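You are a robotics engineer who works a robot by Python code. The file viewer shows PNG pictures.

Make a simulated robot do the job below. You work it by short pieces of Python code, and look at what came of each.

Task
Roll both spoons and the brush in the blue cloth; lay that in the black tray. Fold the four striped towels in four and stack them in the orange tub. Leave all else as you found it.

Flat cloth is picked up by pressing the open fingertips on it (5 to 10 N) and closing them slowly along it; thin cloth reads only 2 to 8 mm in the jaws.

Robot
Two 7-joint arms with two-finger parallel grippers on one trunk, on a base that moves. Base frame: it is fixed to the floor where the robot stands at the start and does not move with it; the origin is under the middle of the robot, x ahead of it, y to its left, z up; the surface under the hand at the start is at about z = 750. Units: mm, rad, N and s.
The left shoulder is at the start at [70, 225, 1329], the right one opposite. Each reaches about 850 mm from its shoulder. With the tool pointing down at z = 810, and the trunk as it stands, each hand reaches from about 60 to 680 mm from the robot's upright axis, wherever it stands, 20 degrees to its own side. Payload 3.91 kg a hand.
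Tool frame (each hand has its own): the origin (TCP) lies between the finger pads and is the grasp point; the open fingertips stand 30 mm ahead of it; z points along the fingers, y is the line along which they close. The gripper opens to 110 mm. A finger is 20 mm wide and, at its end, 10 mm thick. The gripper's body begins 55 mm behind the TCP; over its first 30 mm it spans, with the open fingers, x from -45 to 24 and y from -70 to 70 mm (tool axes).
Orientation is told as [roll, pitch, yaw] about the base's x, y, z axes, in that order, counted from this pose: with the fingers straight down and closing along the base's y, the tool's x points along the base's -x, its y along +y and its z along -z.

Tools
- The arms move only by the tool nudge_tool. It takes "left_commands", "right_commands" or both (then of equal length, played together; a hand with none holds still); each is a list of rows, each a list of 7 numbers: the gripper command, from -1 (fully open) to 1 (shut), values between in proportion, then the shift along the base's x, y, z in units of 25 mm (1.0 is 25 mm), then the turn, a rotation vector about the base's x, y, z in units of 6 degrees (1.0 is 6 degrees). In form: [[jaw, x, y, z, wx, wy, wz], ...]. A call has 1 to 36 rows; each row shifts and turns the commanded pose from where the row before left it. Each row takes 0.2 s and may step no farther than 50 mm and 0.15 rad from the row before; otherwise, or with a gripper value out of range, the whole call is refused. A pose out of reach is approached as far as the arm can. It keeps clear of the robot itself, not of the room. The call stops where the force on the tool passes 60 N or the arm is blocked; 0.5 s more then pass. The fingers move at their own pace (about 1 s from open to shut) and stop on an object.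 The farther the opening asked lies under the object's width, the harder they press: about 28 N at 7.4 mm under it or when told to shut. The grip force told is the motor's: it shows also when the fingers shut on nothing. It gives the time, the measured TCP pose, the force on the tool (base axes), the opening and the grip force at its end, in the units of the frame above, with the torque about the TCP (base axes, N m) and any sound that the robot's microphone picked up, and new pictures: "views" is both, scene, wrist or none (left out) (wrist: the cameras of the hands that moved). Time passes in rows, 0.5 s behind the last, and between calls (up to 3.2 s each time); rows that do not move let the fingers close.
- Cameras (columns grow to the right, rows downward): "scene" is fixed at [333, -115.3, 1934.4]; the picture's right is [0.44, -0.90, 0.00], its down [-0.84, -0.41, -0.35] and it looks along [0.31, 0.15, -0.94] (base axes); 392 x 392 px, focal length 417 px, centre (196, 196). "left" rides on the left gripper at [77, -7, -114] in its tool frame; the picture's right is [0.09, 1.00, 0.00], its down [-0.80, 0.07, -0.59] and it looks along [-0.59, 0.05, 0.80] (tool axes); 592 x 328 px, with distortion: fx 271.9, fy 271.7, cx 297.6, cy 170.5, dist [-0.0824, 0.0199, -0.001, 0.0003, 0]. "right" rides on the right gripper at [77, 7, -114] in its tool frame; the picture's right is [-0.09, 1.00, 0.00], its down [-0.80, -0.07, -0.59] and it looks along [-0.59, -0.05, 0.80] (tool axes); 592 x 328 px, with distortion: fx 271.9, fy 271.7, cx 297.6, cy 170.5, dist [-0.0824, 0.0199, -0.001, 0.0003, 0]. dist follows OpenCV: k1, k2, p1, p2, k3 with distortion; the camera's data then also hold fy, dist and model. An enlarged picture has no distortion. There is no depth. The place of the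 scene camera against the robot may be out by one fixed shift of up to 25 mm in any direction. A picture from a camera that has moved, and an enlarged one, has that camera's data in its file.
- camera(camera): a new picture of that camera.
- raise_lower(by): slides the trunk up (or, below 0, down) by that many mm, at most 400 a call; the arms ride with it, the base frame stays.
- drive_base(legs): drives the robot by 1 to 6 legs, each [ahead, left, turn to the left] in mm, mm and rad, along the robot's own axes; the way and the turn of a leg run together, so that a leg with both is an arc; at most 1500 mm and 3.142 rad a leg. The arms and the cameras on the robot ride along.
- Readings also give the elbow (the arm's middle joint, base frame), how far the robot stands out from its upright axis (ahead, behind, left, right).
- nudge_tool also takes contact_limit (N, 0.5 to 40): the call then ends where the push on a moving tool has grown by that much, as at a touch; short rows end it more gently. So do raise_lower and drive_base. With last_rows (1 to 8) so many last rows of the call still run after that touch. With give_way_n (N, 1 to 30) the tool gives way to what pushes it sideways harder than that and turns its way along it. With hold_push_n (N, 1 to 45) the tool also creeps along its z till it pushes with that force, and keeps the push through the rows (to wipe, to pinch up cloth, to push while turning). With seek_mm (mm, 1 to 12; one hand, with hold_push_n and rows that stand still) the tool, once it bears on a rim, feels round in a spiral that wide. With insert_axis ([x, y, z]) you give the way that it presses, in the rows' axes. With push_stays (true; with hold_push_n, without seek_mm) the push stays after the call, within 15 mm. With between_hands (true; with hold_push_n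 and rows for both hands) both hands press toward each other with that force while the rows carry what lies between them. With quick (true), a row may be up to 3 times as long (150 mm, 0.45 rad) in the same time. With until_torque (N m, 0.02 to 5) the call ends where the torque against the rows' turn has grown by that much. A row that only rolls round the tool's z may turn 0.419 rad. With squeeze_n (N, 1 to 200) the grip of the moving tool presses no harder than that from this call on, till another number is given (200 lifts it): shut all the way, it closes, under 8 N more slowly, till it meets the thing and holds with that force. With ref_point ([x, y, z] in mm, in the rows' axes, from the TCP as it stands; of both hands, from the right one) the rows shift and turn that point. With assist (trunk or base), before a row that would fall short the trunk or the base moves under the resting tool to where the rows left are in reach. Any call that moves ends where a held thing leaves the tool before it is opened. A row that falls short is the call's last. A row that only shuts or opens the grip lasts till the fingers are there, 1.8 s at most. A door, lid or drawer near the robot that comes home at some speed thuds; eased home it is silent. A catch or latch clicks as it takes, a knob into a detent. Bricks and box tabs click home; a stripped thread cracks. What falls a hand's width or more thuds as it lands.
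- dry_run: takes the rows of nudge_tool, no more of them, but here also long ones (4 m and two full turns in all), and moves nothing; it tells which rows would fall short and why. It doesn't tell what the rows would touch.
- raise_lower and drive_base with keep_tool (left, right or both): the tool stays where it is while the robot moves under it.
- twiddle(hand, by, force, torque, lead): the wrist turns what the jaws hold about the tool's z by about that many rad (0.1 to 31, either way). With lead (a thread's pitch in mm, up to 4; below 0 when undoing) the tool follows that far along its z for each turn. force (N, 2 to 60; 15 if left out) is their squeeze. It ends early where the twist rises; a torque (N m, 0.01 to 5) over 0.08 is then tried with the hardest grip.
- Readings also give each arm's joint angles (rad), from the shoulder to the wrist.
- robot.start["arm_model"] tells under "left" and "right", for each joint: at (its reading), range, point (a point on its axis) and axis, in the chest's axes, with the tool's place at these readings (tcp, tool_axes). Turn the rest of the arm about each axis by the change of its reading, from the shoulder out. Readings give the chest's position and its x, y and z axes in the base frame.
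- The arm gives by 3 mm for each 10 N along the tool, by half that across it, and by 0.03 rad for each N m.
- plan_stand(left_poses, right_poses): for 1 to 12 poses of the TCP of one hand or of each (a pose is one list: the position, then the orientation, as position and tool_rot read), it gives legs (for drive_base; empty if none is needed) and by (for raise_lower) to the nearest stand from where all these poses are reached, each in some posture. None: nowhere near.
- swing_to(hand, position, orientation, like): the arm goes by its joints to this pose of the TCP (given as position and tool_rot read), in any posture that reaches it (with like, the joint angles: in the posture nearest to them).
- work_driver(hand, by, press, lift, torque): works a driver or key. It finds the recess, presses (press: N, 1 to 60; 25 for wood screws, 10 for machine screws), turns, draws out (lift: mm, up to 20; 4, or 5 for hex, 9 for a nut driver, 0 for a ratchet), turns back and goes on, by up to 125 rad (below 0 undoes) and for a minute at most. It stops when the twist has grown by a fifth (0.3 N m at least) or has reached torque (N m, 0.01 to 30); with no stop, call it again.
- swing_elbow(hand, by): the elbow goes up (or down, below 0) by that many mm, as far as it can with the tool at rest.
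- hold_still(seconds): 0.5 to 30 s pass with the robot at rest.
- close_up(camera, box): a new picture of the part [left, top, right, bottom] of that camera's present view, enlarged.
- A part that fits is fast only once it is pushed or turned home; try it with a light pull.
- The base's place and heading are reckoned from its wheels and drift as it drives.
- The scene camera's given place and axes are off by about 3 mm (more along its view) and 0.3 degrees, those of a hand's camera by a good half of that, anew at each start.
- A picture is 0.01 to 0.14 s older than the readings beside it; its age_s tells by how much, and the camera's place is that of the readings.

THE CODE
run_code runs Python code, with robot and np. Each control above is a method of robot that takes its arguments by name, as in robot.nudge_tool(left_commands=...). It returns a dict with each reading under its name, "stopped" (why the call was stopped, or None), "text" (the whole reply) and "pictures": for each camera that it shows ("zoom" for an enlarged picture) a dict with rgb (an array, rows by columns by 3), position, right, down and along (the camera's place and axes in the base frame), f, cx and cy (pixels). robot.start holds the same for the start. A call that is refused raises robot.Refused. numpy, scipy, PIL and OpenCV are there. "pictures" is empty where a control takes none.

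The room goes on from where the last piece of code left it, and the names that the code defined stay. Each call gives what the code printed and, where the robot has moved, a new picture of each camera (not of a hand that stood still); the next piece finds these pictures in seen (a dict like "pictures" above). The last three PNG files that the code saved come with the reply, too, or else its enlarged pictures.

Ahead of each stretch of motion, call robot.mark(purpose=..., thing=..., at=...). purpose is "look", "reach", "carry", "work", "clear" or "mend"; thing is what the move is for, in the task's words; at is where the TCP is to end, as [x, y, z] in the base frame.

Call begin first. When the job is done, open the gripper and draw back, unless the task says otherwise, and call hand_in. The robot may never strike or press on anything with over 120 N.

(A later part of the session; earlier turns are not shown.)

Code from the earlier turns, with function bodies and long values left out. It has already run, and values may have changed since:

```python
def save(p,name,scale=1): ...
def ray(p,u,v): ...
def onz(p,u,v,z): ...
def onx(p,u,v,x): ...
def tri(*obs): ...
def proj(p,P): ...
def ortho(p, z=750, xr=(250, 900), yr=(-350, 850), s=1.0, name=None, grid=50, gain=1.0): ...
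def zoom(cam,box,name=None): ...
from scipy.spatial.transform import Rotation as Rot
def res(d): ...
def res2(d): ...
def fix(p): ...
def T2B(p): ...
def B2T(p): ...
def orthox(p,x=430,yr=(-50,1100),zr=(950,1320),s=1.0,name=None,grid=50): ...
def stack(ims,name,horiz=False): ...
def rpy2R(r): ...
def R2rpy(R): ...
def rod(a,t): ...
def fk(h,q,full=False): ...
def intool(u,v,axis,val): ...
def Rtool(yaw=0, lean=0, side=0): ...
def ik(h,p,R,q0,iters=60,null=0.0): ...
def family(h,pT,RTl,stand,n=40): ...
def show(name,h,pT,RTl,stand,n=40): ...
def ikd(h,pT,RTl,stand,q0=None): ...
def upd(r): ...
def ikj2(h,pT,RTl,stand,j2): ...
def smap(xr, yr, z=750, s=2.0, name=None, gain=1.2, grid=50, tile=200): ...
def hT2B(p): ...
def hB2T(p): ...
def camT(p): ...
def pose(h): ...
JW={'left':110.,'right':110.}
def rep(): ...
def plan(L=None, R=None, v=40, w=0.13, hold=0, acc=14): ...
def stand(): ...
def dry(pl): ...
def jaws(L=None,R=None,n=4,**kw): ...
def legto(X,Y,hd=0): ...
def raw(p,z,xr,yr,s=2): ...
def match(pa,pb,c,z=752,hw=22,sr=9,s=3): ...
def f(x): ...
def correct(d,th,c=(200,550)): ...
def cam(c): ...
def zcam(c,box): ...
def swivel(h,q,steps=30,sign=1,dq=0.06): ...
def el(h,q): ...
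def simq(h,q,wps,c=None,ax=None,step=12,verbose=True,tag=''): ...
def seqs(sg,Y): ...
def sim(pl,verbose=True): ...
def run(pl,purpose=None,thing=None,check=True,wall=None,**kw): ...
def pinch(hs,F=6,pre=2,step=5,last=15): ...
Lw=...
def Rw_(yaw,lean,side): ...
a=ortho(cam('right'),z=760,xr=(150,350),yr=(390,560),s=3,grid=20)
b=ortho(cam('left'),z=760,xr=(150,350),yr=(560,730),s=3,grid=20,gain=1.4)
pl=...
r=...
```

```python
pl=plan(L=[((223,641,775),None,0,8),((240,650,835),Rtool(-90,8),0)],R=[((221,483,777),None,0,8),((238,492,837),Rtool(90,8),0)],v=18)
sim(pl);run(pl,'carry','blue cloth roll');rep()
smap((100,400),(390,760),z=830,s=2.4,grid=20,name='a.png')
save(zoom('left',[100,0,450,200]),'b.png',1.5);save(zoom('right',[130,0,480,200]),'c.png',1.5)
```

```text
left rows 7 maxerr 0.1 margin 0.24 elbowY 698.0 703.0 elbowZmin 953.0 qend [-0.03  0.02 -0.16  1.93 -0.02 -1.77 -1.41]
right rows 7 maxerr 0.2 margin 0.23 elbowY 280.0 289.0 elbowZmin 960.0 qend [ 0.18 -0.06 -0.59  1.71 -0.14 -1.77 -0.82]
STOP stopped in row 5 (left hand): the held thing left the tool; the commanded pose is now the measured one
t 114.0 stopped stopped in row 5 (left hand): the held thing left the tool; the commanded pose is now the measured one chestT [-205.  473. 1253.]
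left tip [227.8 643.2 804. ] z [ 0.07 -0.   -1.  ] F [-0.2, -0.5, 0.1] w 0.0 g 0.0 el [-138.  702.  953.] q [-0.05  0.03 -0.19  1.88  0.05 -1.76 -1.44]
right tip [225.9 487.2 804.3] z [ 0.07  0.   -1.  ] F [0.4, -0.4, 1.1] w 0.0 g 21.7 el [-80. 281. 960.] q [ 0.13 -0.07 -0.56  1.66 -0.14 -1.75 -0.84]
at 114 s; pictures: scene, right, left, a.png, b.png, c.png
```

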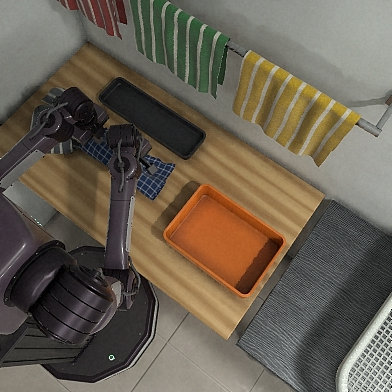

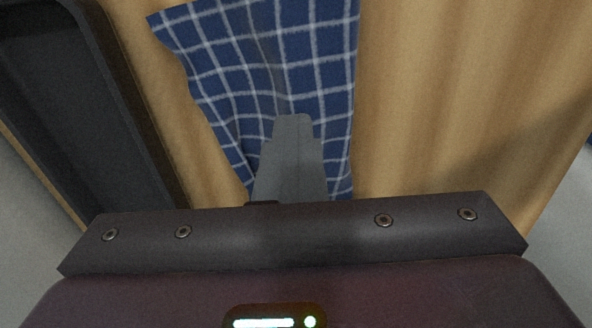

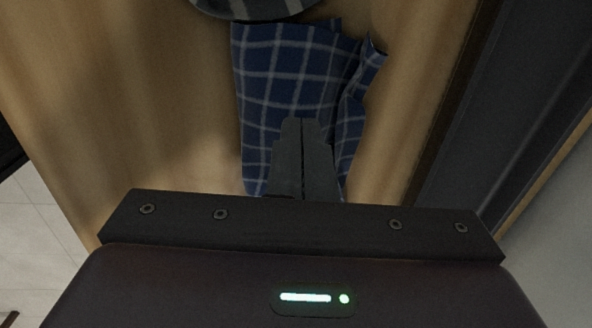

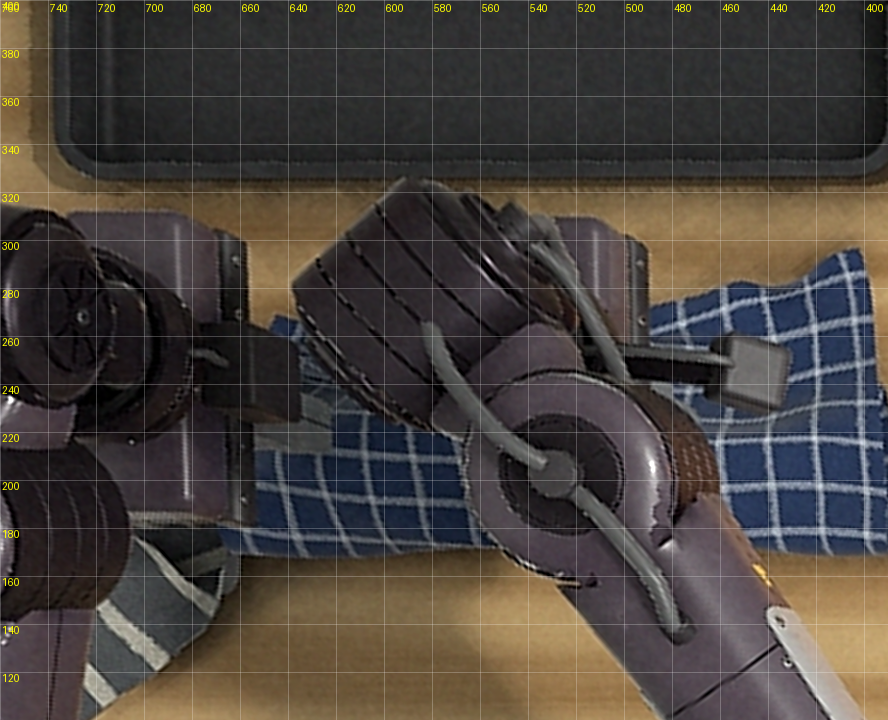

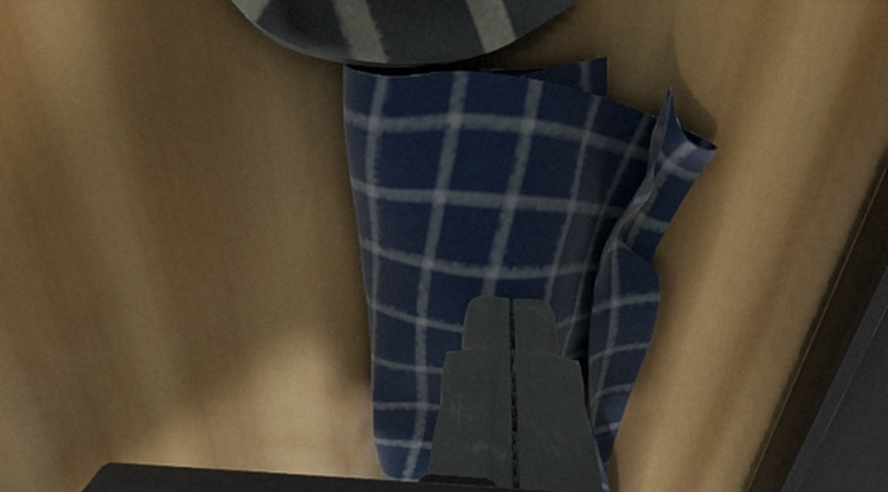

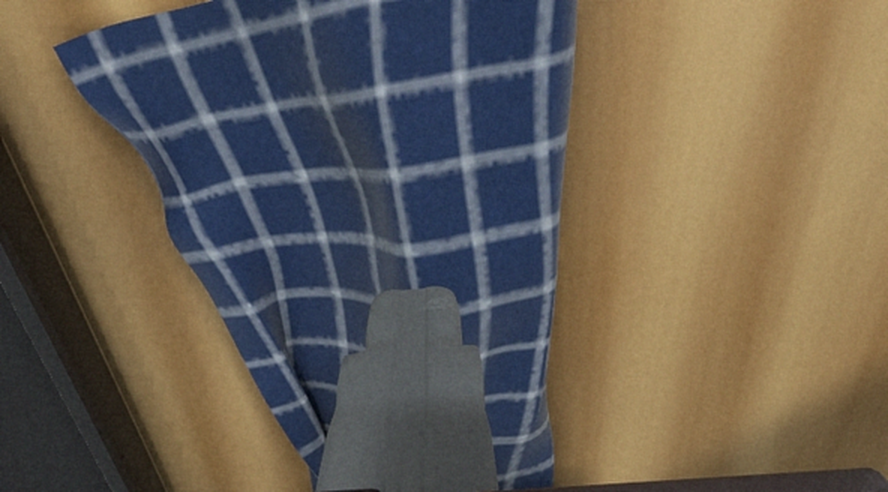

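```python
a=ortho(cam('right'),z=758,xr=(150,350),yr=(390,560),s=3,grid=20);b=ortho(cam('left'),z=758,xr=(150,350),yr=(560,730),s=3,grid=20,gain=1.5);stack([b,a],'c.png',True)
smap((150,350),(390,730),z=758,s=3,grid=20,name='a.png')
```

```text
at 114 s; pictures: c.png, a.png
```

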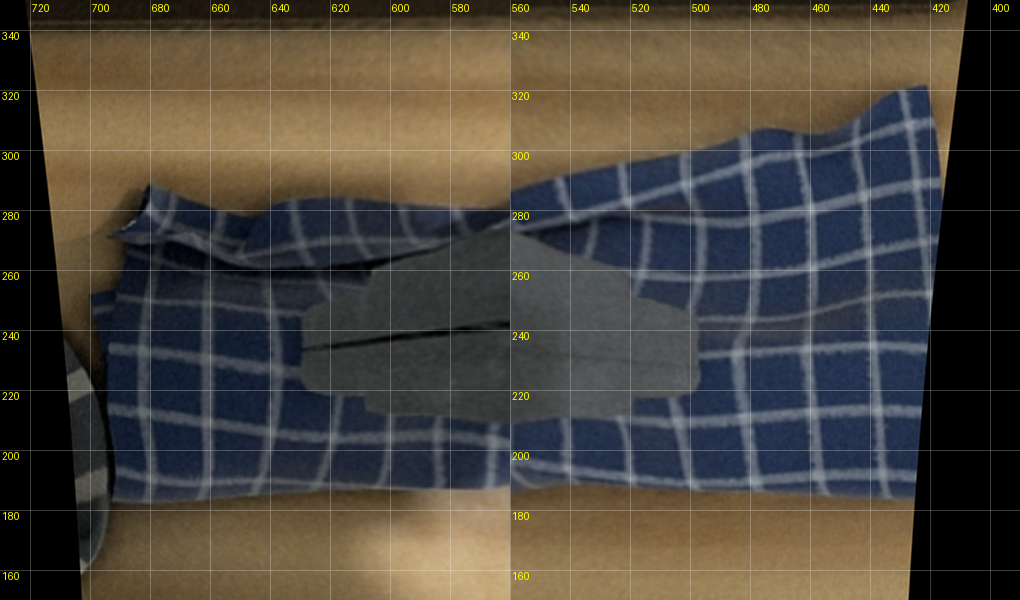

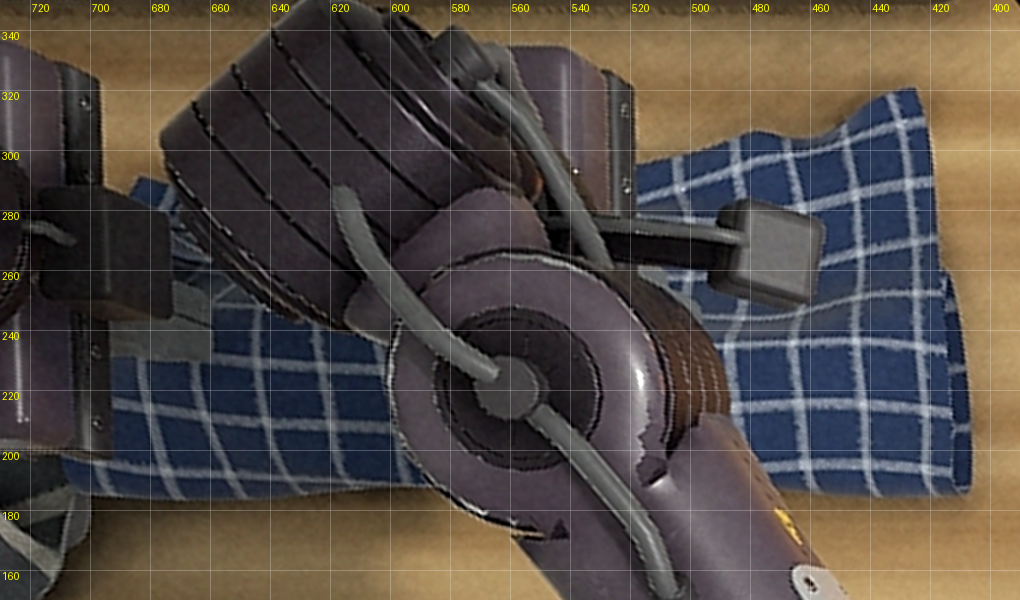

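```python
JW['left']=JW['right']=0
robot.mark(purpose='mend',thing='blue cloth roll',at=hT2B([216,492,781]).round().tolist())
jaws(L=75,R=71,n=2,squeeze_n=20)
pl=plan(L=[((218.5,646,780),Rtool(-90,4),75,10),((218.5,646,762),None,75,8),((218.5,646,752.5),None,75,4)],R=[((216.5,492,780),Rtool(90,1),71,10),((216.5,492,760),None,71,8),((216.5,492,750),None,71,4)])
r=run(pl);rep()
save(zoom('left',[100,0,450,200]),'b.png',1.5);save(zoom('right',[130,0,480,200]),'c.png',1.5)
```

```text
t 117.7 stopped None chestT [-206.  473. 1253.]
left tip [218.1 646.3 753.8] z [ 0.07 -0.   -1.  ] F [0.4, 1.0, 5.3] w 75.2 g 0.0 el [-155.  704.  953.] q [-0.1   0.03 -0.18  1.79  0.04 -1.61 -1.44]
right tip [216.8 491.6 751.1] z [ 0.02  0.   -1.  ] F [0.7, 0.3, 5.6] w 70.8 g 0.1 el [-84. 284. 960.] q [ 0.12 -0.08 -0.56  1.52 -0.14 -1.64 -0.84]
at 118 s; pictures: scene, right, left, b.png, c.png
```

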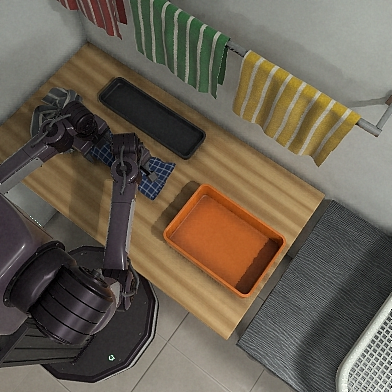

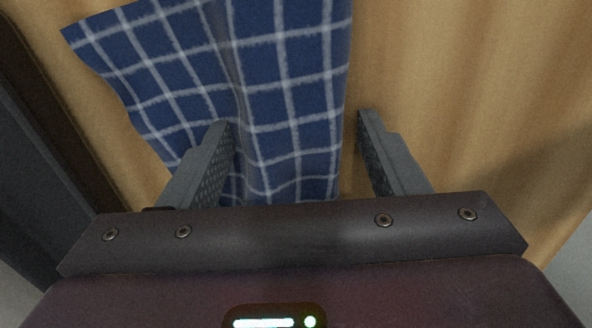

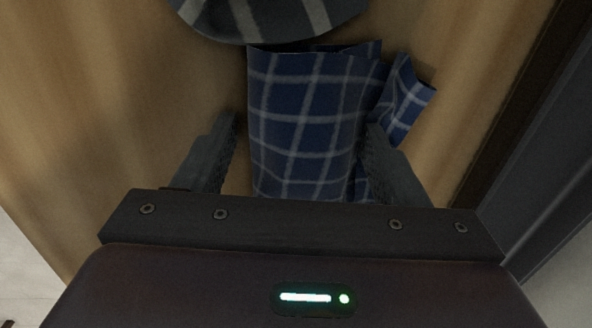

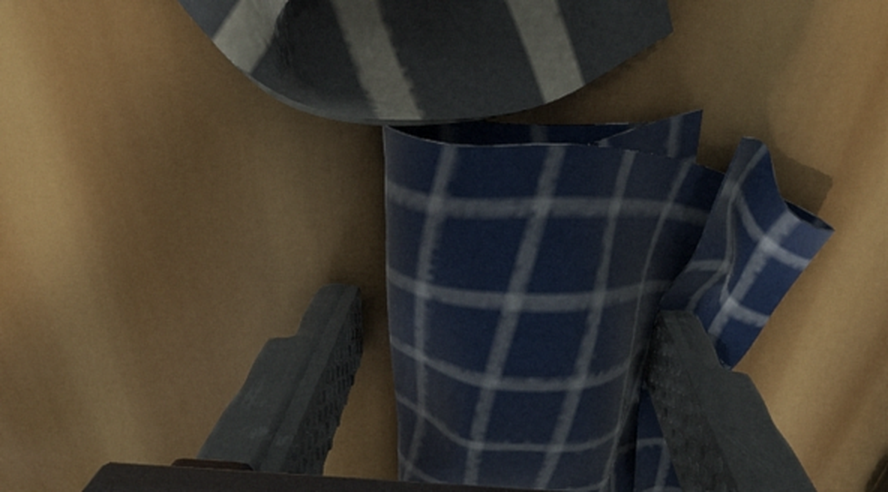

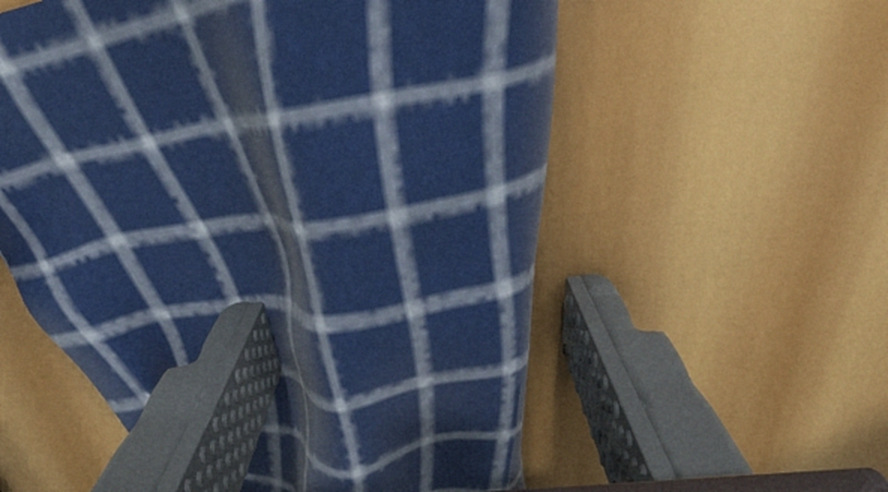

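```python
r=jaws(L=[68,60,52,0,0,0,0,0],R=[65,57,49,0,0,0,0,0],squeeze_n=20);rep()
save(zoom('left',[100,0,450,200]),'b.png',1.5);save(zoom('right',[130,0,480,200]),'c.png',1.5)
```

```text
t 126.6 stopped None chestT [-206.  473. 1253.]
left tip [218.3 646.5 753.1] z [ 0.08 -0.   -1.  ] F [4.2, 0.9, 1.8] w 30.8 g 15.3 el [-156.  705.  953.] q [-0.11  0.03 -0.18  1.8   0.03 -1.6  -1.44]
right tip [216.8 491.3 751.4] z [ 0.02  0.   -1.  ] F [-1.5, -1.7, 6.7] w 42.0 g 17.2 el [-84. 283. 959.] q [ 0.12 -0.07 -0.56  1.52 -0.15 -1.64 -0.84]
at 128 s; pictures: scene, right, left, b.png, c.png
```

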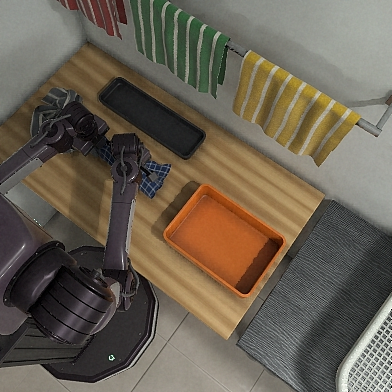

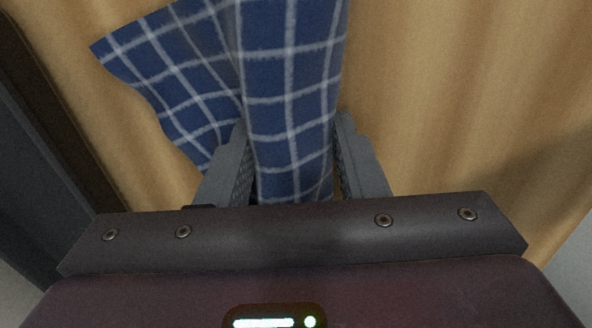

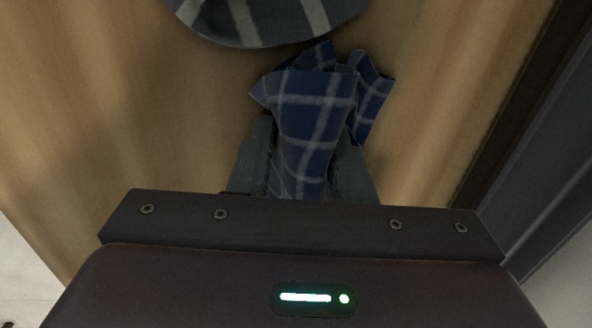

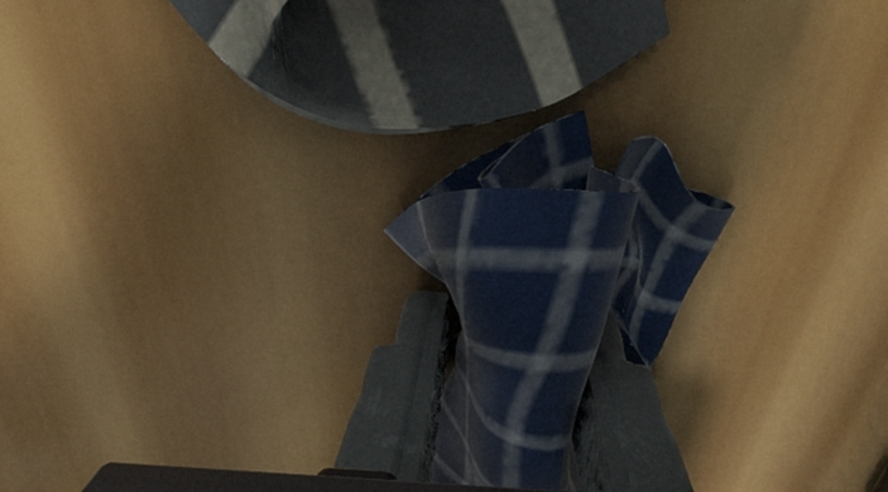

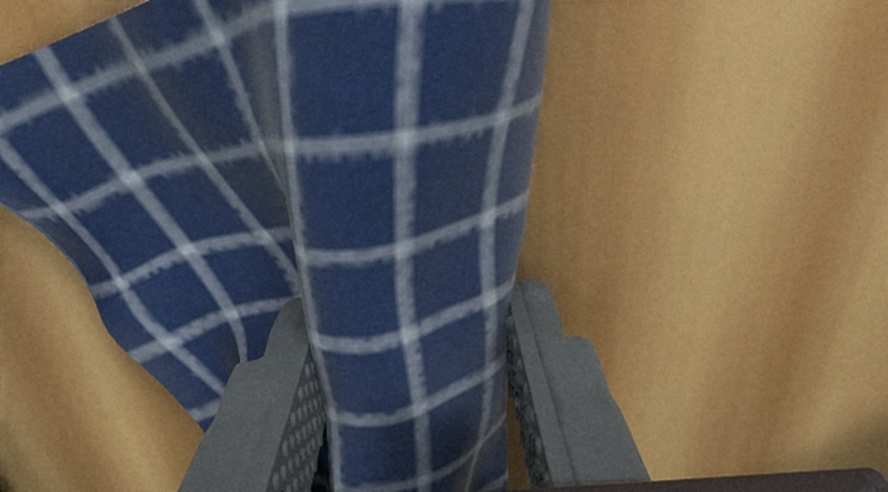

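```python
pl=plan(L=[((218,646,775),None,0,7),((236,654,838),Rtool(-90,11),0)],R=[((217,491,773),None,0,7),((235,499,836),Rtool(90,8),0)],v=16)
sim(pl);run(pl,'carry','blue cloth roll');rep()
smap((100,400),(390,760),z=830,s=2.4,grid=20,name='a.png')
save(zoom('left',[100,0,450,200]),'b.png',1.5);save(zoom('right',[130,0,480,200]),'c.png',1.5)
```

```text
left rows 8 maxerr 0.3 margin 0.29 elbowY 704.0 711.0 elbowZmin 953.0 qend [-0.07  0.05 -0.18  1.99  0.03 -1.72 -1.44]
right rows 8 maxerr 0.2 margin 0.23 elbowY 281.0 287.0 elbowZmin 960.0 qend [ 0.18 -0.06 -0.61  1.7  -0.14 -1.77 -0.8 ]
t 133.5 stopped None chestT [-205.  474. 1253.]
left tip [236.4 654.2 837. ] z [ 0.19 -0.   -0.98] F [2.0, 1.8, -0.1] w 30.4 g 16.5 el [-150.  710.  953.] q [-0.09  0.05 -0.17  2.    0.02 -1.72 -1.43]
right tip [235.  498.8 834.3] z [ 0.13 -0.   -0.99] F [-0.7, -1.3, 0.2] w 41.2 g 14.8 el [-68. 280. 962.] q [ 0.17 -0.06 -0.62  1.71 -0.15 -1.78 -0.78]
at 135 s; pictures: scene, right, left, a.png, b.png, c.png
```

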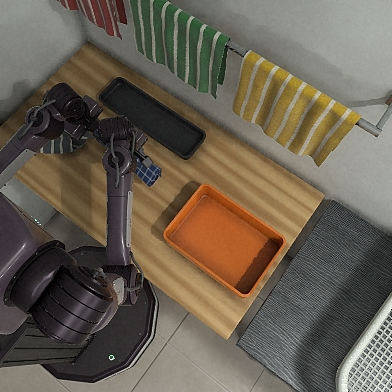

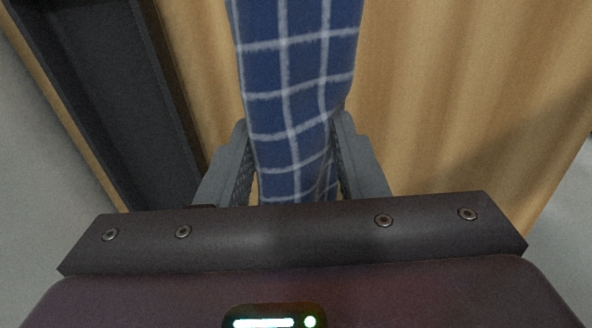

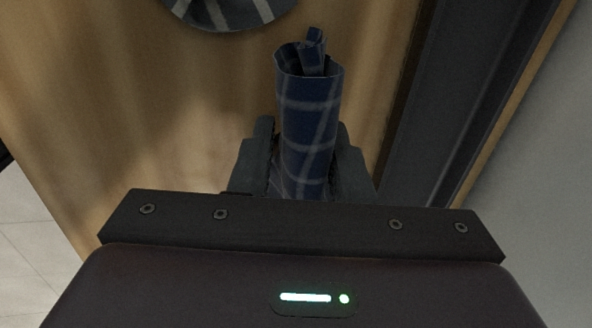

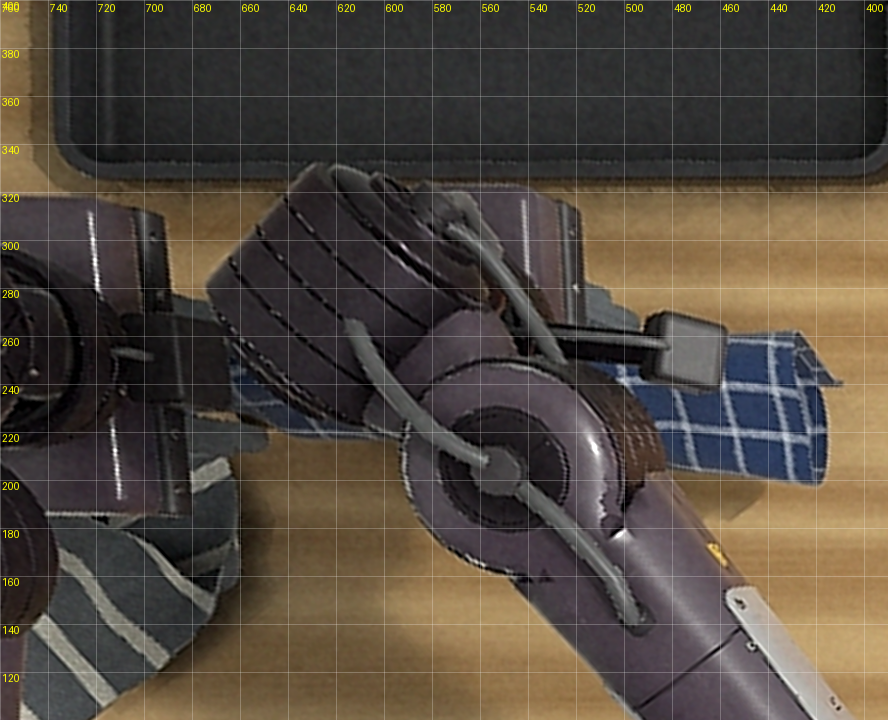

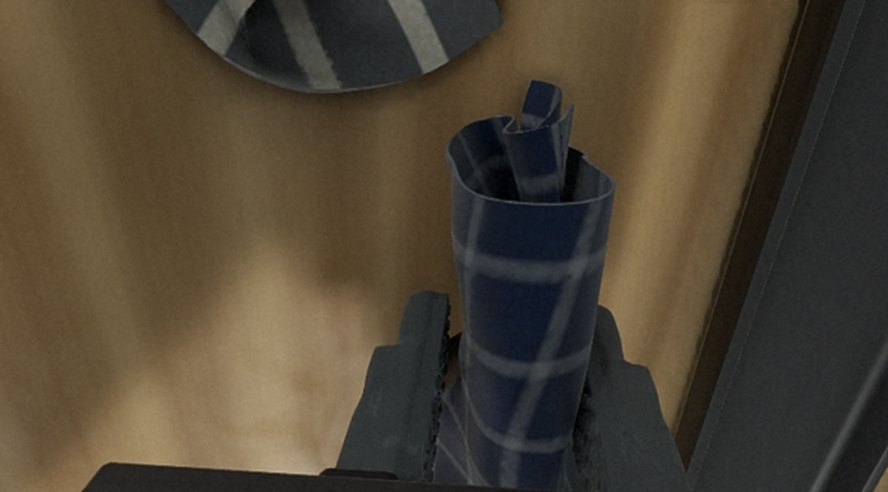

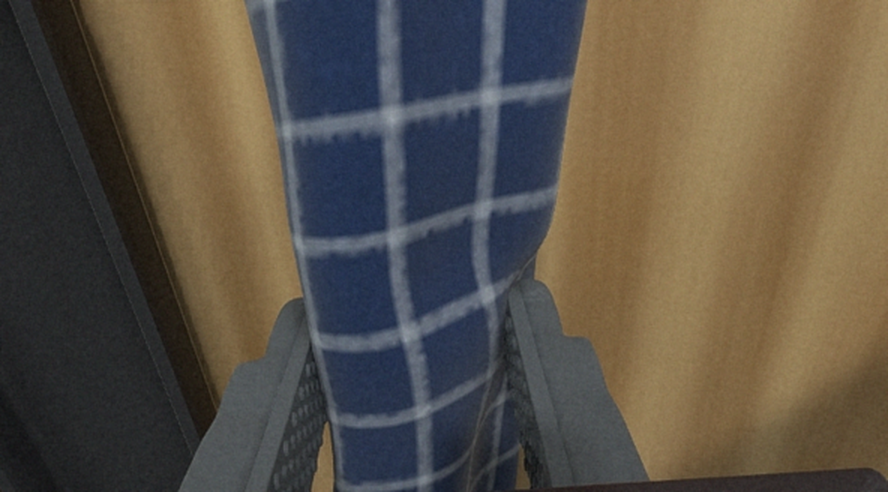

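```python
def mk(side,lean):
    Pw=[(300,12,822,lean,20),(355,20,803,lean+2,14),(396,24,795,lean+2,10),(408,24,775,lean,7),(412,24,766,lean-2,5)]
    return plan(L=[((x+1,654+dy,z+2),Rtool(-90,l+3,side*min(1,(i+1)/2)),0,v) for i,(x,dy,z,l,v) in enumerate(Pw)],R=[((x,499+dy,z),Rtool(90,l,side*min(1,(i+1)/2)),0,v) for i,(x,dy,z,l,v) in enumerate(Pw)])
for a in[(0,12),(0,16),(-2,14)]:
    pl=mk(*a);sim(pl);print(a,dry(pl)[:200])
```

```text
left rows 18 maxerr 0.4 margin 0.28 elbowY 696.0 710.0 elbowZmin 953.0 qend [ 0.45 -0.02 -0.07  1.15 -0.01 -1.37 -1.51]
right rows 18 maxerr 0.3 margin 0.13 elbowY 282.0 342.0 elbowZmin 963.0 qend [ 0.76 -0.27 -0.47  0.63 -0.15 -1.27 -0.88]
(0, 12) every row is in reach
left rows 18 maxerr 0.3 margin 0.28 elbowY 699.0 710.0 elbowZmin 953.0 qend [ 0.39 -0.01 -0.07  1.22 -0.02 -1.32 -1.5 ]
right rows 18 maxerr 0.4 margin 0.18 elbowY 276.0 331.0 elbowZmin 963.0 qend [ 0.7  -0.23 -0.54  0.75 -0.16 -1.25 -0.82]
(0, 16) every row is in reach
left rows 18 maxerr 0.4 margin 0.28 elbowY 691.0 710.0 elbowZmin 953.0 qend [ 0.42 -0.04 -0.02  1.19 -0.02 -1.35 -1.54]
right rows 18 maxerr 0.4 margin 0.14 elbowY 282.0 340.0 elbowZmin 963.0 qend [ 0.75 -0.26 -0.54  0.66 -0.15 -1.26 -0.84]
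(-2, 14) every row is in reach
at 140 s; pictures: scene
```

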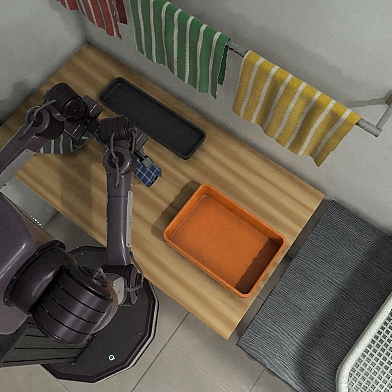

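```python
pl=mk(0,13);run(pl,'carry','blue cloth roll');rep()
smap((280,500),(380,800),z=770,s=2.4,grid=20,name='a.png')
save(zoom('left',[100,0,450,200]),'b.png',1.5);save(zoom('right',[130,0,480,200]),'c.png',1.5)
```

```text
t 145.3 stopped None chestT [-204.  474. 1253.]
left tip [412.4 678.3 768.6] z [ 0.24  0.   -0.97] F [1.5, 3.0, 1.0] w 23.6 g 16.2 el [ -5. 699. 987.] q [ 0.41 -0.   -0.07  1.21 -0.05 -1.38 -1.46]
right tip [411.9 523.3 766.1] z [ 0.19 -0.   -0.98] F [-2.1, -4.2, 1.6] w 40.8 g 16.6 el [  66.  335. 1047.] q [ 0.71 -0.25 -0.5   0.72 -0.17 -1.28 -0.84]
at 147 s; pictures: scene, right, left, a.png, b.png, c.png
```

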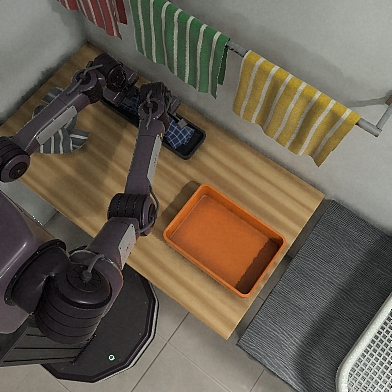

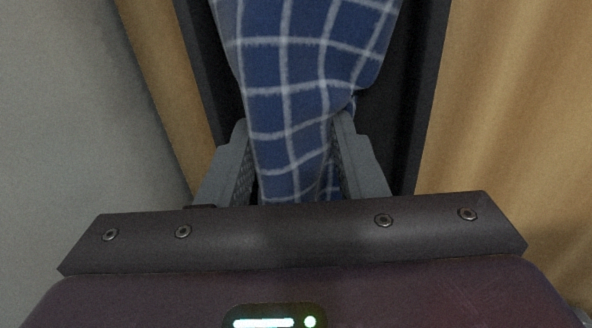

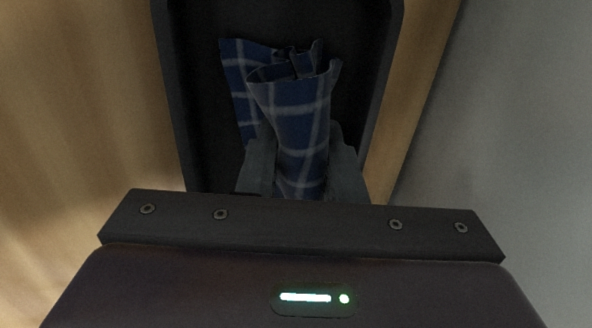

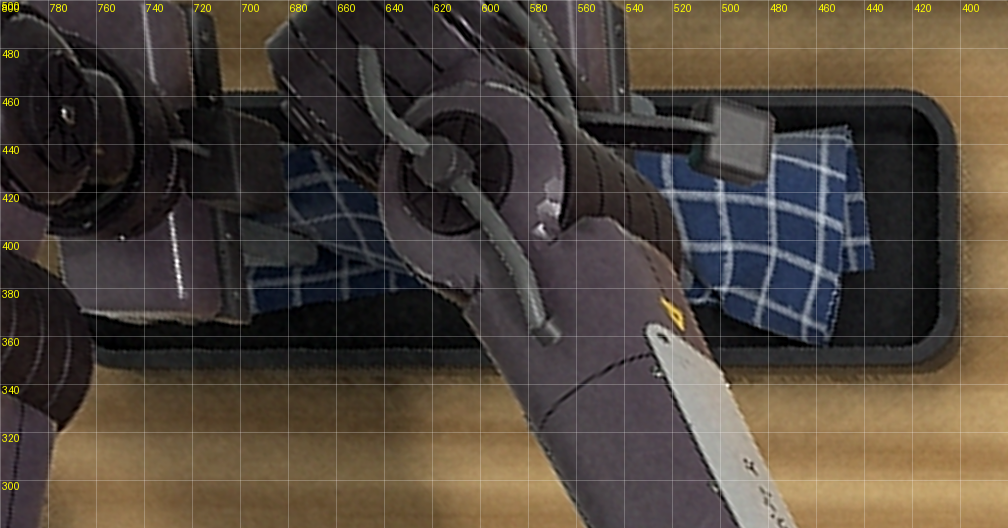

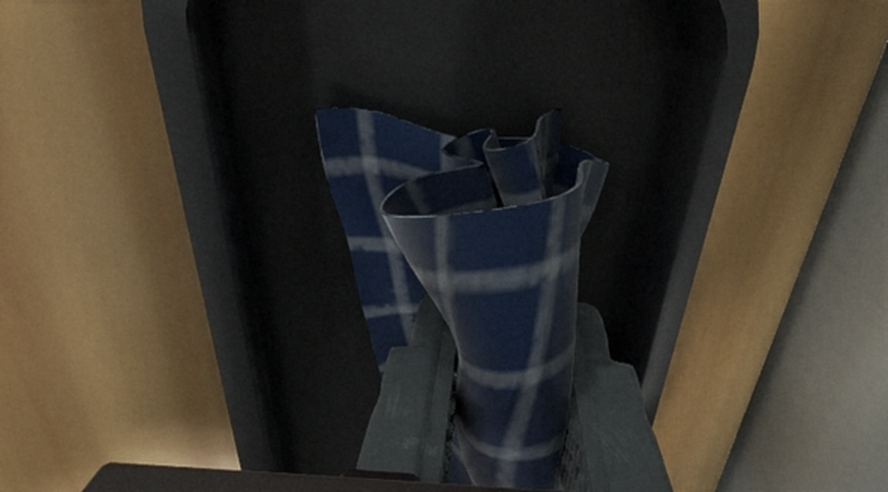

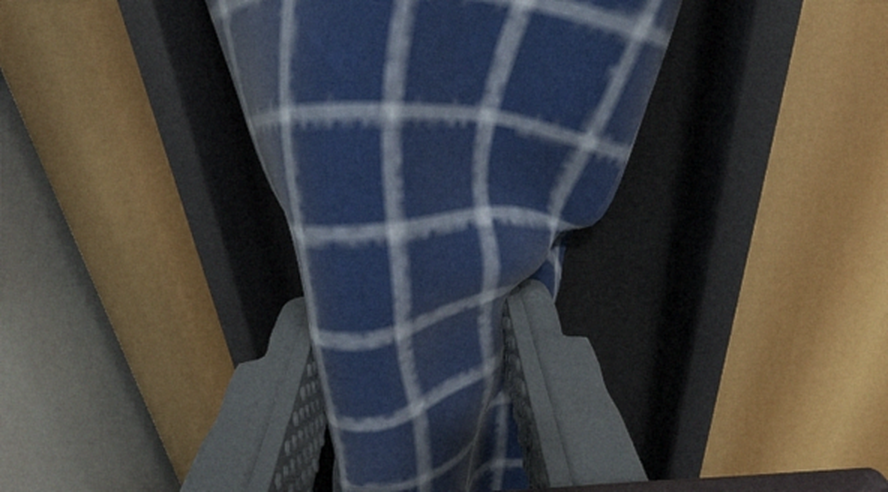

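```python
pl=plan(L=[((410,678,762),Rtool(-90,12),0,3)],R=[((409,523,762),Rtool(90,10),0,3)])
run(pl,'carry','blue cloth roll');rep()
robot.mark(purpose='clear',thing='blue cloth roll',at=hT2B([340,500,880]).round().tolist())
jaws(L=[32,40,46,46],R=[47,53,55,55],squeeze_n=200)
pl=plan(L=[((402,678,800),None,46,10),((385,674,830),Rtool(-90,20),50,18)],R=[((401,523,800),None,55,10),((384,510,830),Rtool(90,20),55,18)])
run(pl);rep()
smap((280,500),(380,800),z=770,s=2.4,grid=20,name='a.png')
save(zoom('left',[100,0,450,200]),'b.png',1.5);save(zoom('right',[130,0,480,200]),'c.png',1.5)
```

```text
t 149.1 stopped None chestT [-204.  473. 1253.]
left tip [411.5 677.1 764.6] z [ 0.21  0.   -0.98] F [0.8, 3.9, 6.9] w 23.6 g 16.2 el [  1. 697. 989.] q [ 0.43 -0.01 -0.07  1.18 -0.06 -1.39 -1.47]
right tip [409.6 522.1 762.4] z [ 0.17 -0.   -0.98] F [-1.3, -3.2, 0.2] w 40.8 g 15.5 el [  70.  334. 1050.] q [ 0.74 -0.24 -0.5   0.69 -0.24 -1.28 -0.77]
t 154.9 stopped None chestT [-204.  473. 1253.]
left tip [383.7 673.1 825.9] z [ 0.34  0.01 -0.94] F [-0.4, 0.9, -0.5] w 48.8 g 0.0 el [-47. 704. 968.] q [ 0.26  0.02 -0.1   1.56 -0.06 -1.47 -1.43]
right tip [383.3 508.8 829.6] z [ 0.35  0.01 -0.94] F [-0.5, -0.6, 1.5] w 55.6 g 0.0 el [  24.  283. 1001.] q [ 0.51 -0.07 -0.61  1.28 -0.27 -1.44 -0.67]
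at 155 s; pictures: scene, right, left, a.png, b.png, c.png
```

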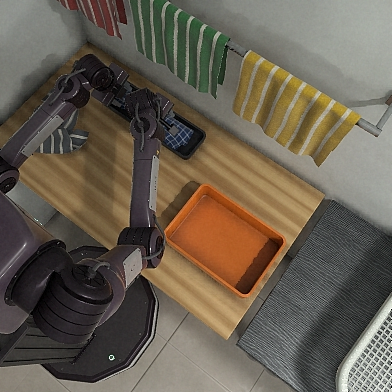

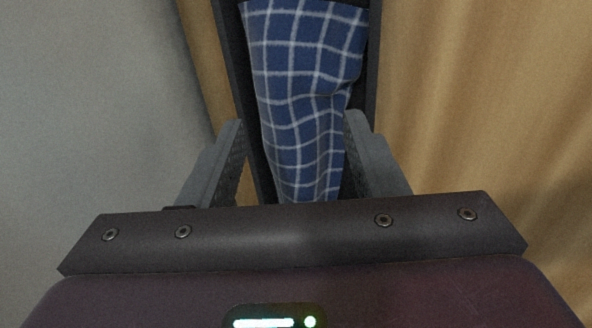

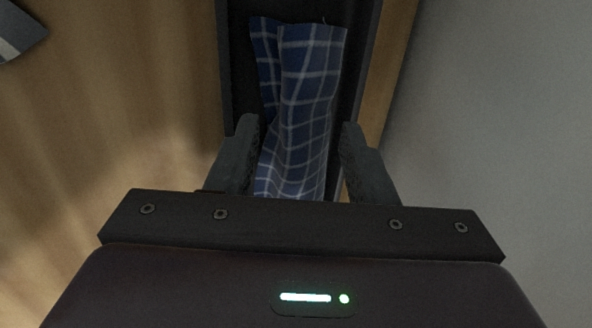

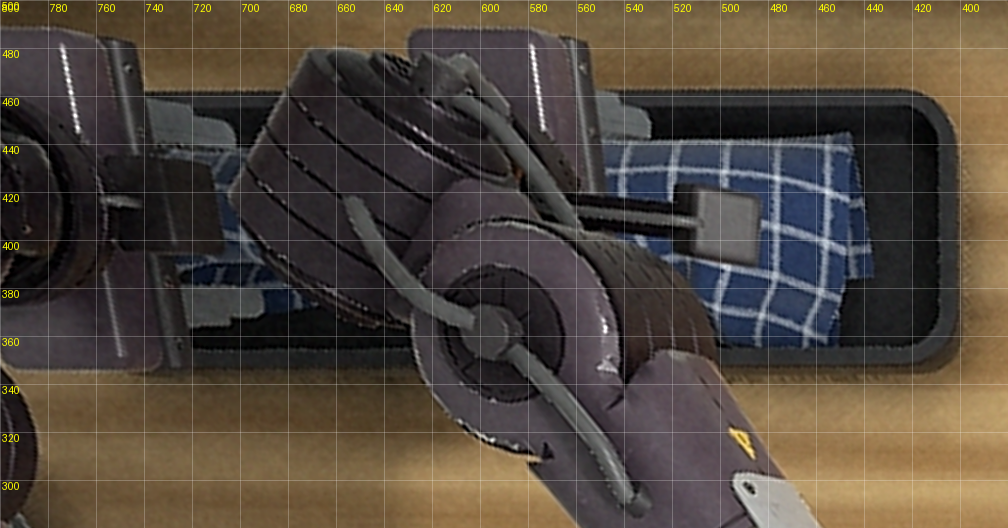

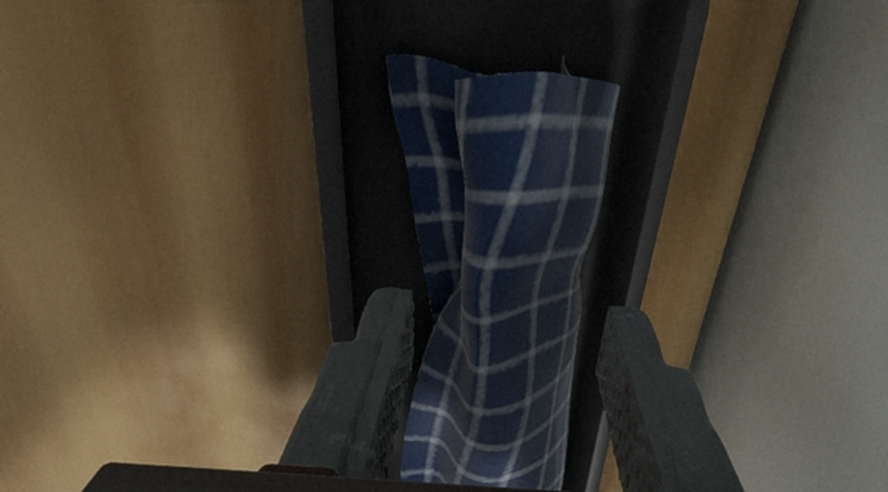

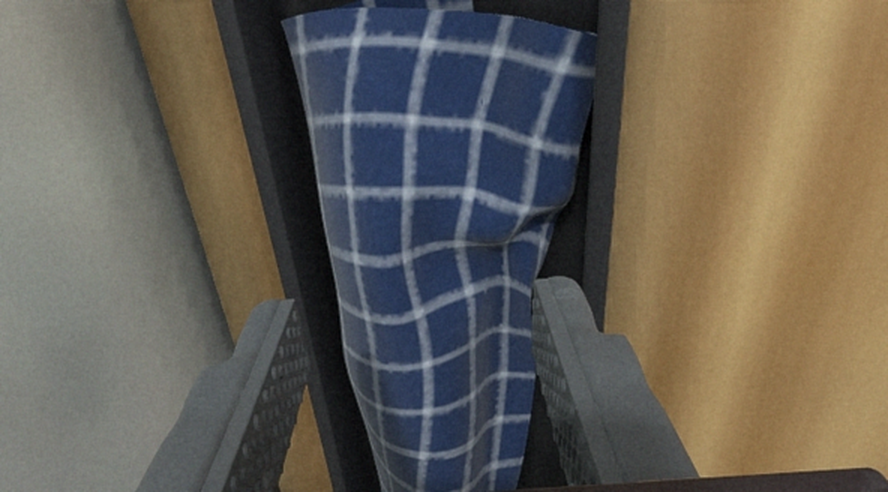

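```python
def towelseq(sg,Y,x0):
    return [((380,Y,1005),Rtool(sg,125)),((424,Y,1056),Rtool(sg,128)),((300,Y,1090),Rtool(sg,110)),((190,Y,1190),Rtool(sg,95)),((x0+30,Y,1240),Rtool(sg,85)),((x0,Y,1150),Rtool(sg,70)),((x0+225,Y,925),Rtool(sg,50)),((x0+20,Y,765),Rtool(sg,50))]
for X,z,x0 in[(-390,1180,70),(-390,1250,70),(-340,1250,90),(-340,1200,90),(-300,1250,100)]:
    c2=np.array([X+5,490,z]);print('stand',X,z,x0)
    for h,sg,Y in(('left',-90,595),('right',90,392)):
        q0=np.array([0.3,0.05,0,1.6,0,-1.3,-1.5]);q0,_,_=ik(h,np.array([300,Y,900])-c2,Rtool(sg,60),q0)
        q,o=simq(h,q0,towelseq(sg,Y,x0),c2,None,verbose=False)
        print('  ',h,[(round(a),round(b,2),round(c_ if h=='right' else d)) for a,b,c_,d in o])
```

```text
stand -390 1180 70
   left [(0, np.float64(0.34), 747), (0, np.float64(0.25), 683), (0, np.float64(0.32), 779), (0, np.float64(0.27), 788), (47, np.float64(0.0), 746), (75, np.float64(0.0), 586), (0, np.float64(0.0), 598), (0, np.float64(0.0), 609)]
   right [(0, np.float64(0.33), 234), (0, np.float64(0.23), 302), (0, np.float64(0.3), 198), (0, np.float64(0.29), 189), (47, np.float64(0.0), 232), (74, np.float64(0.0), 395), (0, np.float64(0.0), 384), (0, np.float64(0.0), 369)]
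stand -390 1250 70
   left [(0, np.float64(0.18), 730), (13, np.float64(0.1), 660), (0, np.float64(0.11), 655), (0, np.float64(0.0), 624), (0, np.float64(0.0), 603), (17, np.float64(0.0), 603), (0, np.float64(0.01), 616), (0, np.float64(0.02), 612)]
   right [(0, np.float64(0.17), 252), (16, np.float64(0.03), 322), (0, np.float64(0.09), 329), (0, np.float64(0.0), 361), (0, np.float64(0.0), 390), (14, np.float64(0.0), 386), (0, np.float64(0.01), 366), (0, np.float64(0.02), 367)]
stand -340 1250 90
   left [(0, np.float64(0.32), 750), (0, np.float64(0.27), 679), (0, np.float64(0.33), 780), (0, np.float64(0.14), 793), (30, np.float64(0.0), 752), (45, np.float64(0.0), 583), (0, np.float64(0.01), 613), (0, np.float64(0.03), 622)]
   right [(0, np.float64(0.3), 232), (0, np.float64(0.25), 306), (0, np.float64(0.31), 200), (0, np.float64(0.15), 187), (25, np.float64(0.0), 230), (41, np.float64(0.0), 397), (0, np.float64(0.01), 370), (0, np.float64(0.03), 357)]
stand -340 1200 90
   left [(0, np.float64(0.43), 765), (0, np.float64(0.37), 708), (0, np.float64(0.42), 789), (0, np.float64(0.11), 795), (49, np.float64(0.0), 718), (79, np.float64(0.0), 584), (0, np.float64(0.0), 597), (0, np.float64(0.0), 618)]
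   right [(0, np.float64(0.42), 216), (0, np.float64(0.36), 275), (0, np.float64(0.41), 191), (0, np.float64(0.13), 186), (48, np.float64(0.0), 264), (77, np.float64(0.0), 397), (0, np.float64(0.0), 386), (0, np.float64(0.0), 359)]
stand -300 1250 100
   left [(0, np.float64(0.4), 762), (0, np.float64(0.37), 703), (0, np.float64(0.41), 789), (0, np.float64(0.02), 798), (58, np.float64(0.0), 784), (72, np.float64(0.0), 582), (0, np.float64(0.01), 607), (0, np.float64(0.03), 632)]
   right [(0, np.float64(0.39), 219), (0, np.float64(0.36), 281), (0, np.float64(0.4), 192), (0, np.float64(0.04), 184), (53, np.float64(0.0), 213), (67, np.float64(0.0), 399), (0, np.float64(0.0), 377), (0, np.float64(0.02), 347)]
at 155 s; pictures: none, as the robot has not moved
```

```python
def virt(W,st):
    c,_=stand();cv=np.array([st[0]+5,st[1],st[2]]);Rz=Rot.from_euler('z',-st[3],degrees=True).as_matrix()
    return [(c+Rz@(np.array(w[0])-cv),Rz@w[1],*w[2:]) for w in W]
def pair(cx,cy,z,ang,half,tiltout=0,lean=0,w=40):
    # ang: turn of the pair from side-by-side (0). Left hand at +half along the pair's line.
    Rz=Rot.from_euler('z',ang,degrees=True).as_matrix();d=Rz@[0,half,0]
    return ((np.array([cx,cy,z])+d,Rz@Rtool(-90,lean,-tiltout),w),(np.array([cx,cy,z])-d,Rz@Rtool(90,lean,tiltout),w))
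for st in[(-330,490,1220,0),(-270,490,1250,0),(-270,400,1250,15),(-270,330,1250,30),(-270,560,1250,-15)]:
  for sgn in(1,-1):
    W=[pair(200,490,830,st[3]+0,95),pair(180,490,820,(st[3]+90*sgn)/2,95),pair(175,490,800,90*sgn,85),pair(175,490,752,90*sgn,85),pair(175,490,890,90*sgn,85)]
    pl=plan(L=virt([w[0] for w in W],st),R=virt([w[1] for w in W],st),v=50,w=0.15)
    res=sim(pl,False);print(st,sgn,len(pl['left']['rows']),{h:np.round(v) for h,v in res.items()},dry(pl)[:330])
```

```text
(-330, 490, 1220, 0) 1 21 {'left': array([ 54., 705., 682.]), 'right': array([  0., 364., 508.])} left hand would fall short: row 10, 11, 12, 13, 14, 15, 16, 18, 19, 20, 21 (row 10: the arm would meet the robot's body; short by 14.0 mm and 0.14 rad; the last pose is in reach with the trunk moved by -150.0 mm; with assist the robot looks for a place from which the rows are in reach)
right hand would fall short: row 18, 20, 21
(-330, 490, 1220, 0) -1 21 {'left': array([  0., 705., 682.]), 'right': array([ 63., 311., 508.])} left hand would fall short: row 13, 14, 15, 16, 17 (row 13: the arm would meet the robot's body; short by 5.0 mm and 0.035 rad; the last pose is in reach with the trunk moved by -50.0 mm; with assist the robot looks for a place from which the rows are in reach)
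right hand would fall short: row 10, 11, 12, 13, 14, 15, 16, 18, 19,
(-270, 490, 1250, 0) 1 22 {'left': array([ 37., 726., 682.]), 'right': array([  4., 370., 508.])} left hand would fall short: row 11, 12, 13, 14, 15, 16, 19, 20, 21, 22 (row 11: the arm would meet the robot's body; short by 12.0 mm and 0.14 rad; the last pose is in reach with the trunk moved by 50.0 mm; with assist the robot looks for a place from which the rows are in reach)
right hand would fall short: row 16, 17, 18, 22 (
(-270, 490, 1250, 0) -1 21 {'left': array([  0., 705., 682.]), 'right': array([ 39., 301., 508.])} left hand would fall short: row 14, 15, 16, 17, 20, 21 (row 14: the arm would meet the robot's body; short by 11.0 mm and 0.105 rad; the last pose is in reach with the trunk moved by -200.0 mm; with assist the robot looks for a place from which the rows are in reach)
right hand would fall short: row 10, 11, 12, 13, 14, 15, 16, 1
(-270, 400, 1250, 15) 1 20 {'left': array([ 27., 712., 682.]), 'right': array([  0., 352., 508.])} left hand would fall short: row 11, 12, 13, 14, 15, 17, 18, 19, 20 (row 11: the arm would meet the robot's body; short by 13.0 mm and 0.157 rad; the last pose is in reach with the trunk moved by -150.0 mm; with assist the robot looks for a place from which the rows are in reach)
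(-270, 400, 1250, 15) -1 24 {'left': array([  0., 705., 682.]), 'right': array([ 37., 301., 508.])} left hand would fall short: row 14, 15, 16, 17, 18, 19, 20, 23, 24 (row 14: the arm would meet the robot's body; short by 14.0 mm and 0.14 rad; the last pose is in reach with the trunk moved by -100.0 mm; with assist the robot looks for a place from which the rows are in reach)
right hand would fall short: row 11, 12, 13, 14, 15
(-270, 330, 1250, 30) 1 20 {'left': array([ 19., 705., 682.]), 'right': array([  0., 328., 508.])} left hand would fall short: row 12, 13, 14, 17, 18, 19, 20 (row 12: the arm would meet the robot's body; short by 11.0 mm and 0.105 rad; the last pose is in reach with the trunk moved by -200.0 mm; with assist the robot looks for a place from which the rows are in reach)
(-270, 330, 1250, 30) -1 26 {'left': array([ 86., 705., 682.]), 'right': array([ 36., 295., 508.])} left hand would fall short: row 10, 11, 12, 13, 14, 15, 16, 17, 18, 19, 20, 21, 22, 24, 25, 26 (row 10: the arm would meet the robot's body; short by 14.0 mm and 0.14 rad; no clear posture reaches the last pose from here; it does with the base 100.0 mm ahead and 0.0 to the left and the trunk moved by -150.0; it does with the too
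(-270, 560, 1250, -15) 1 23 {'left': array([ 40., 737., 682.]), 'right': array([  0., 373., 542.])} left hand would fall short: row 10, 11, 12, 13, 14, 15, 16, 17, 20, 21, 22, 23 (row 10: the arm would meet the robot's body; short by 8.0 mm and 0.087 rad; the last pose is in reach with the trunk moved by 50.0 mm; with assist the robot looks for a place from which the rows are in reach)
right hand would fall short: row 13, 14, 
(-270, 560, 1250, -15) -1 19 {'left': array([  0., 705., 682.]), 'right': array([ 33., 309., 508.])} right hand would fall short: row 9, 10, 11, 12, 13, 16, 17, 18, 19 (row 9: the arm would meet the robot's body; short by 9.0 mm and 0.087 rad; another posture of the arm reaches the last pose; with assist the robot looks for a place from which the rows are in reach)
at 155 s; pictures: scene
```

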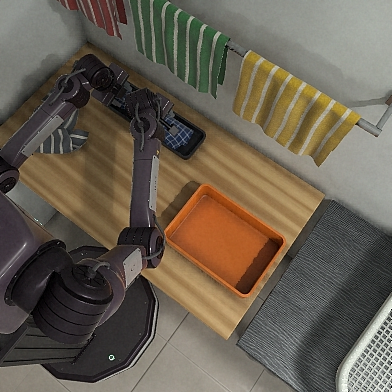

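```python
import re
def short(t):
    if 'every row' in t:return 'OK'
    return ' | '.join(l[0]+':'+re.search(r'row ([\d, ]+)\(',l).group(1).split(',')[0]+('B' if 'body' in l else 'R') for l in t.split('\n') if 'fall short' in l)
c,_=stand()
for ang in(45,60,75,90):
  for dx,dy in[(430,0),(500,0),(430,80),(480,80),(430,160)]:
    o=[]
    for tilt in(0,8):
        cx,cy=c[0]+dx,c[1]+dy
        W=[pair(cx,c[1]+60,830,ang*0.2,105,tilt,10),pair(cx,cy,810,ang*0.6,100,tilt),pair(cx,cy,790,ang,88,tilt),pair(cx,cy,752,ang,88,tilt)]
        pl=plan(L=[w[0] for w in W],R=[w[1] for w in W],v=50,w=0.15);o.append(short(dry(pl))+f"/{len(pl['left']['rows'])}")
    print(ang,dx,dy,o)
```

```text
45 430 0 ['l:10 B/12', 'r:12B/13']
45 500 0 ['OK/11', 'r:9B/11']
45 430 80 ['r:10B/13', 'r:9B/13']
45 480 80 ['r:8B/12', 'r:7B/12']
45 430 160 ['r:8B/13', 'r:8B/13']
60 430 0 ['l:10B/14', 'r:12B/14']
60 500 0 ['l:9B/12', 'OK/13']
60 430 80 ['l:11 B | r:10B/14', 'r:9B/14']
60 480 80 ['l:10 B | r:8B/13', 'r:7B/13']
60 430 160 ['r:8B/14', 'r:8B/14']
75 430 0 ['l:8B | r:14B/15', 'l:10B | r:12B/15']
75 500 0 ['l:9B/14', 'l:10B | r:4B/14']
75 430 80 ['l:10B | r:10B/15', 'r:9B/15']
75 480 80 ['l:10B | r:7B/14', 'l:12 B | r:7B/15']
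75 430 160 ['l:11B | r:8B/15', 'r:8B/15']
90 430 0 ['l:8B | r:14B/17', 'l:10B | r:13B/17']
90 500 0 ['l:8B/15', 'l:10B | r:13R/16']
90 430 80 ['l:9B | r:10B/17', 'l:12B | r:9B/17']
90 480 80 ['l:10B | r:8B/16', 'l:11B | r:7B/16']
90 430 160 ['l:12B | r:9B/17', 'r:8B/17']
at 155 s; pictures: scene
```

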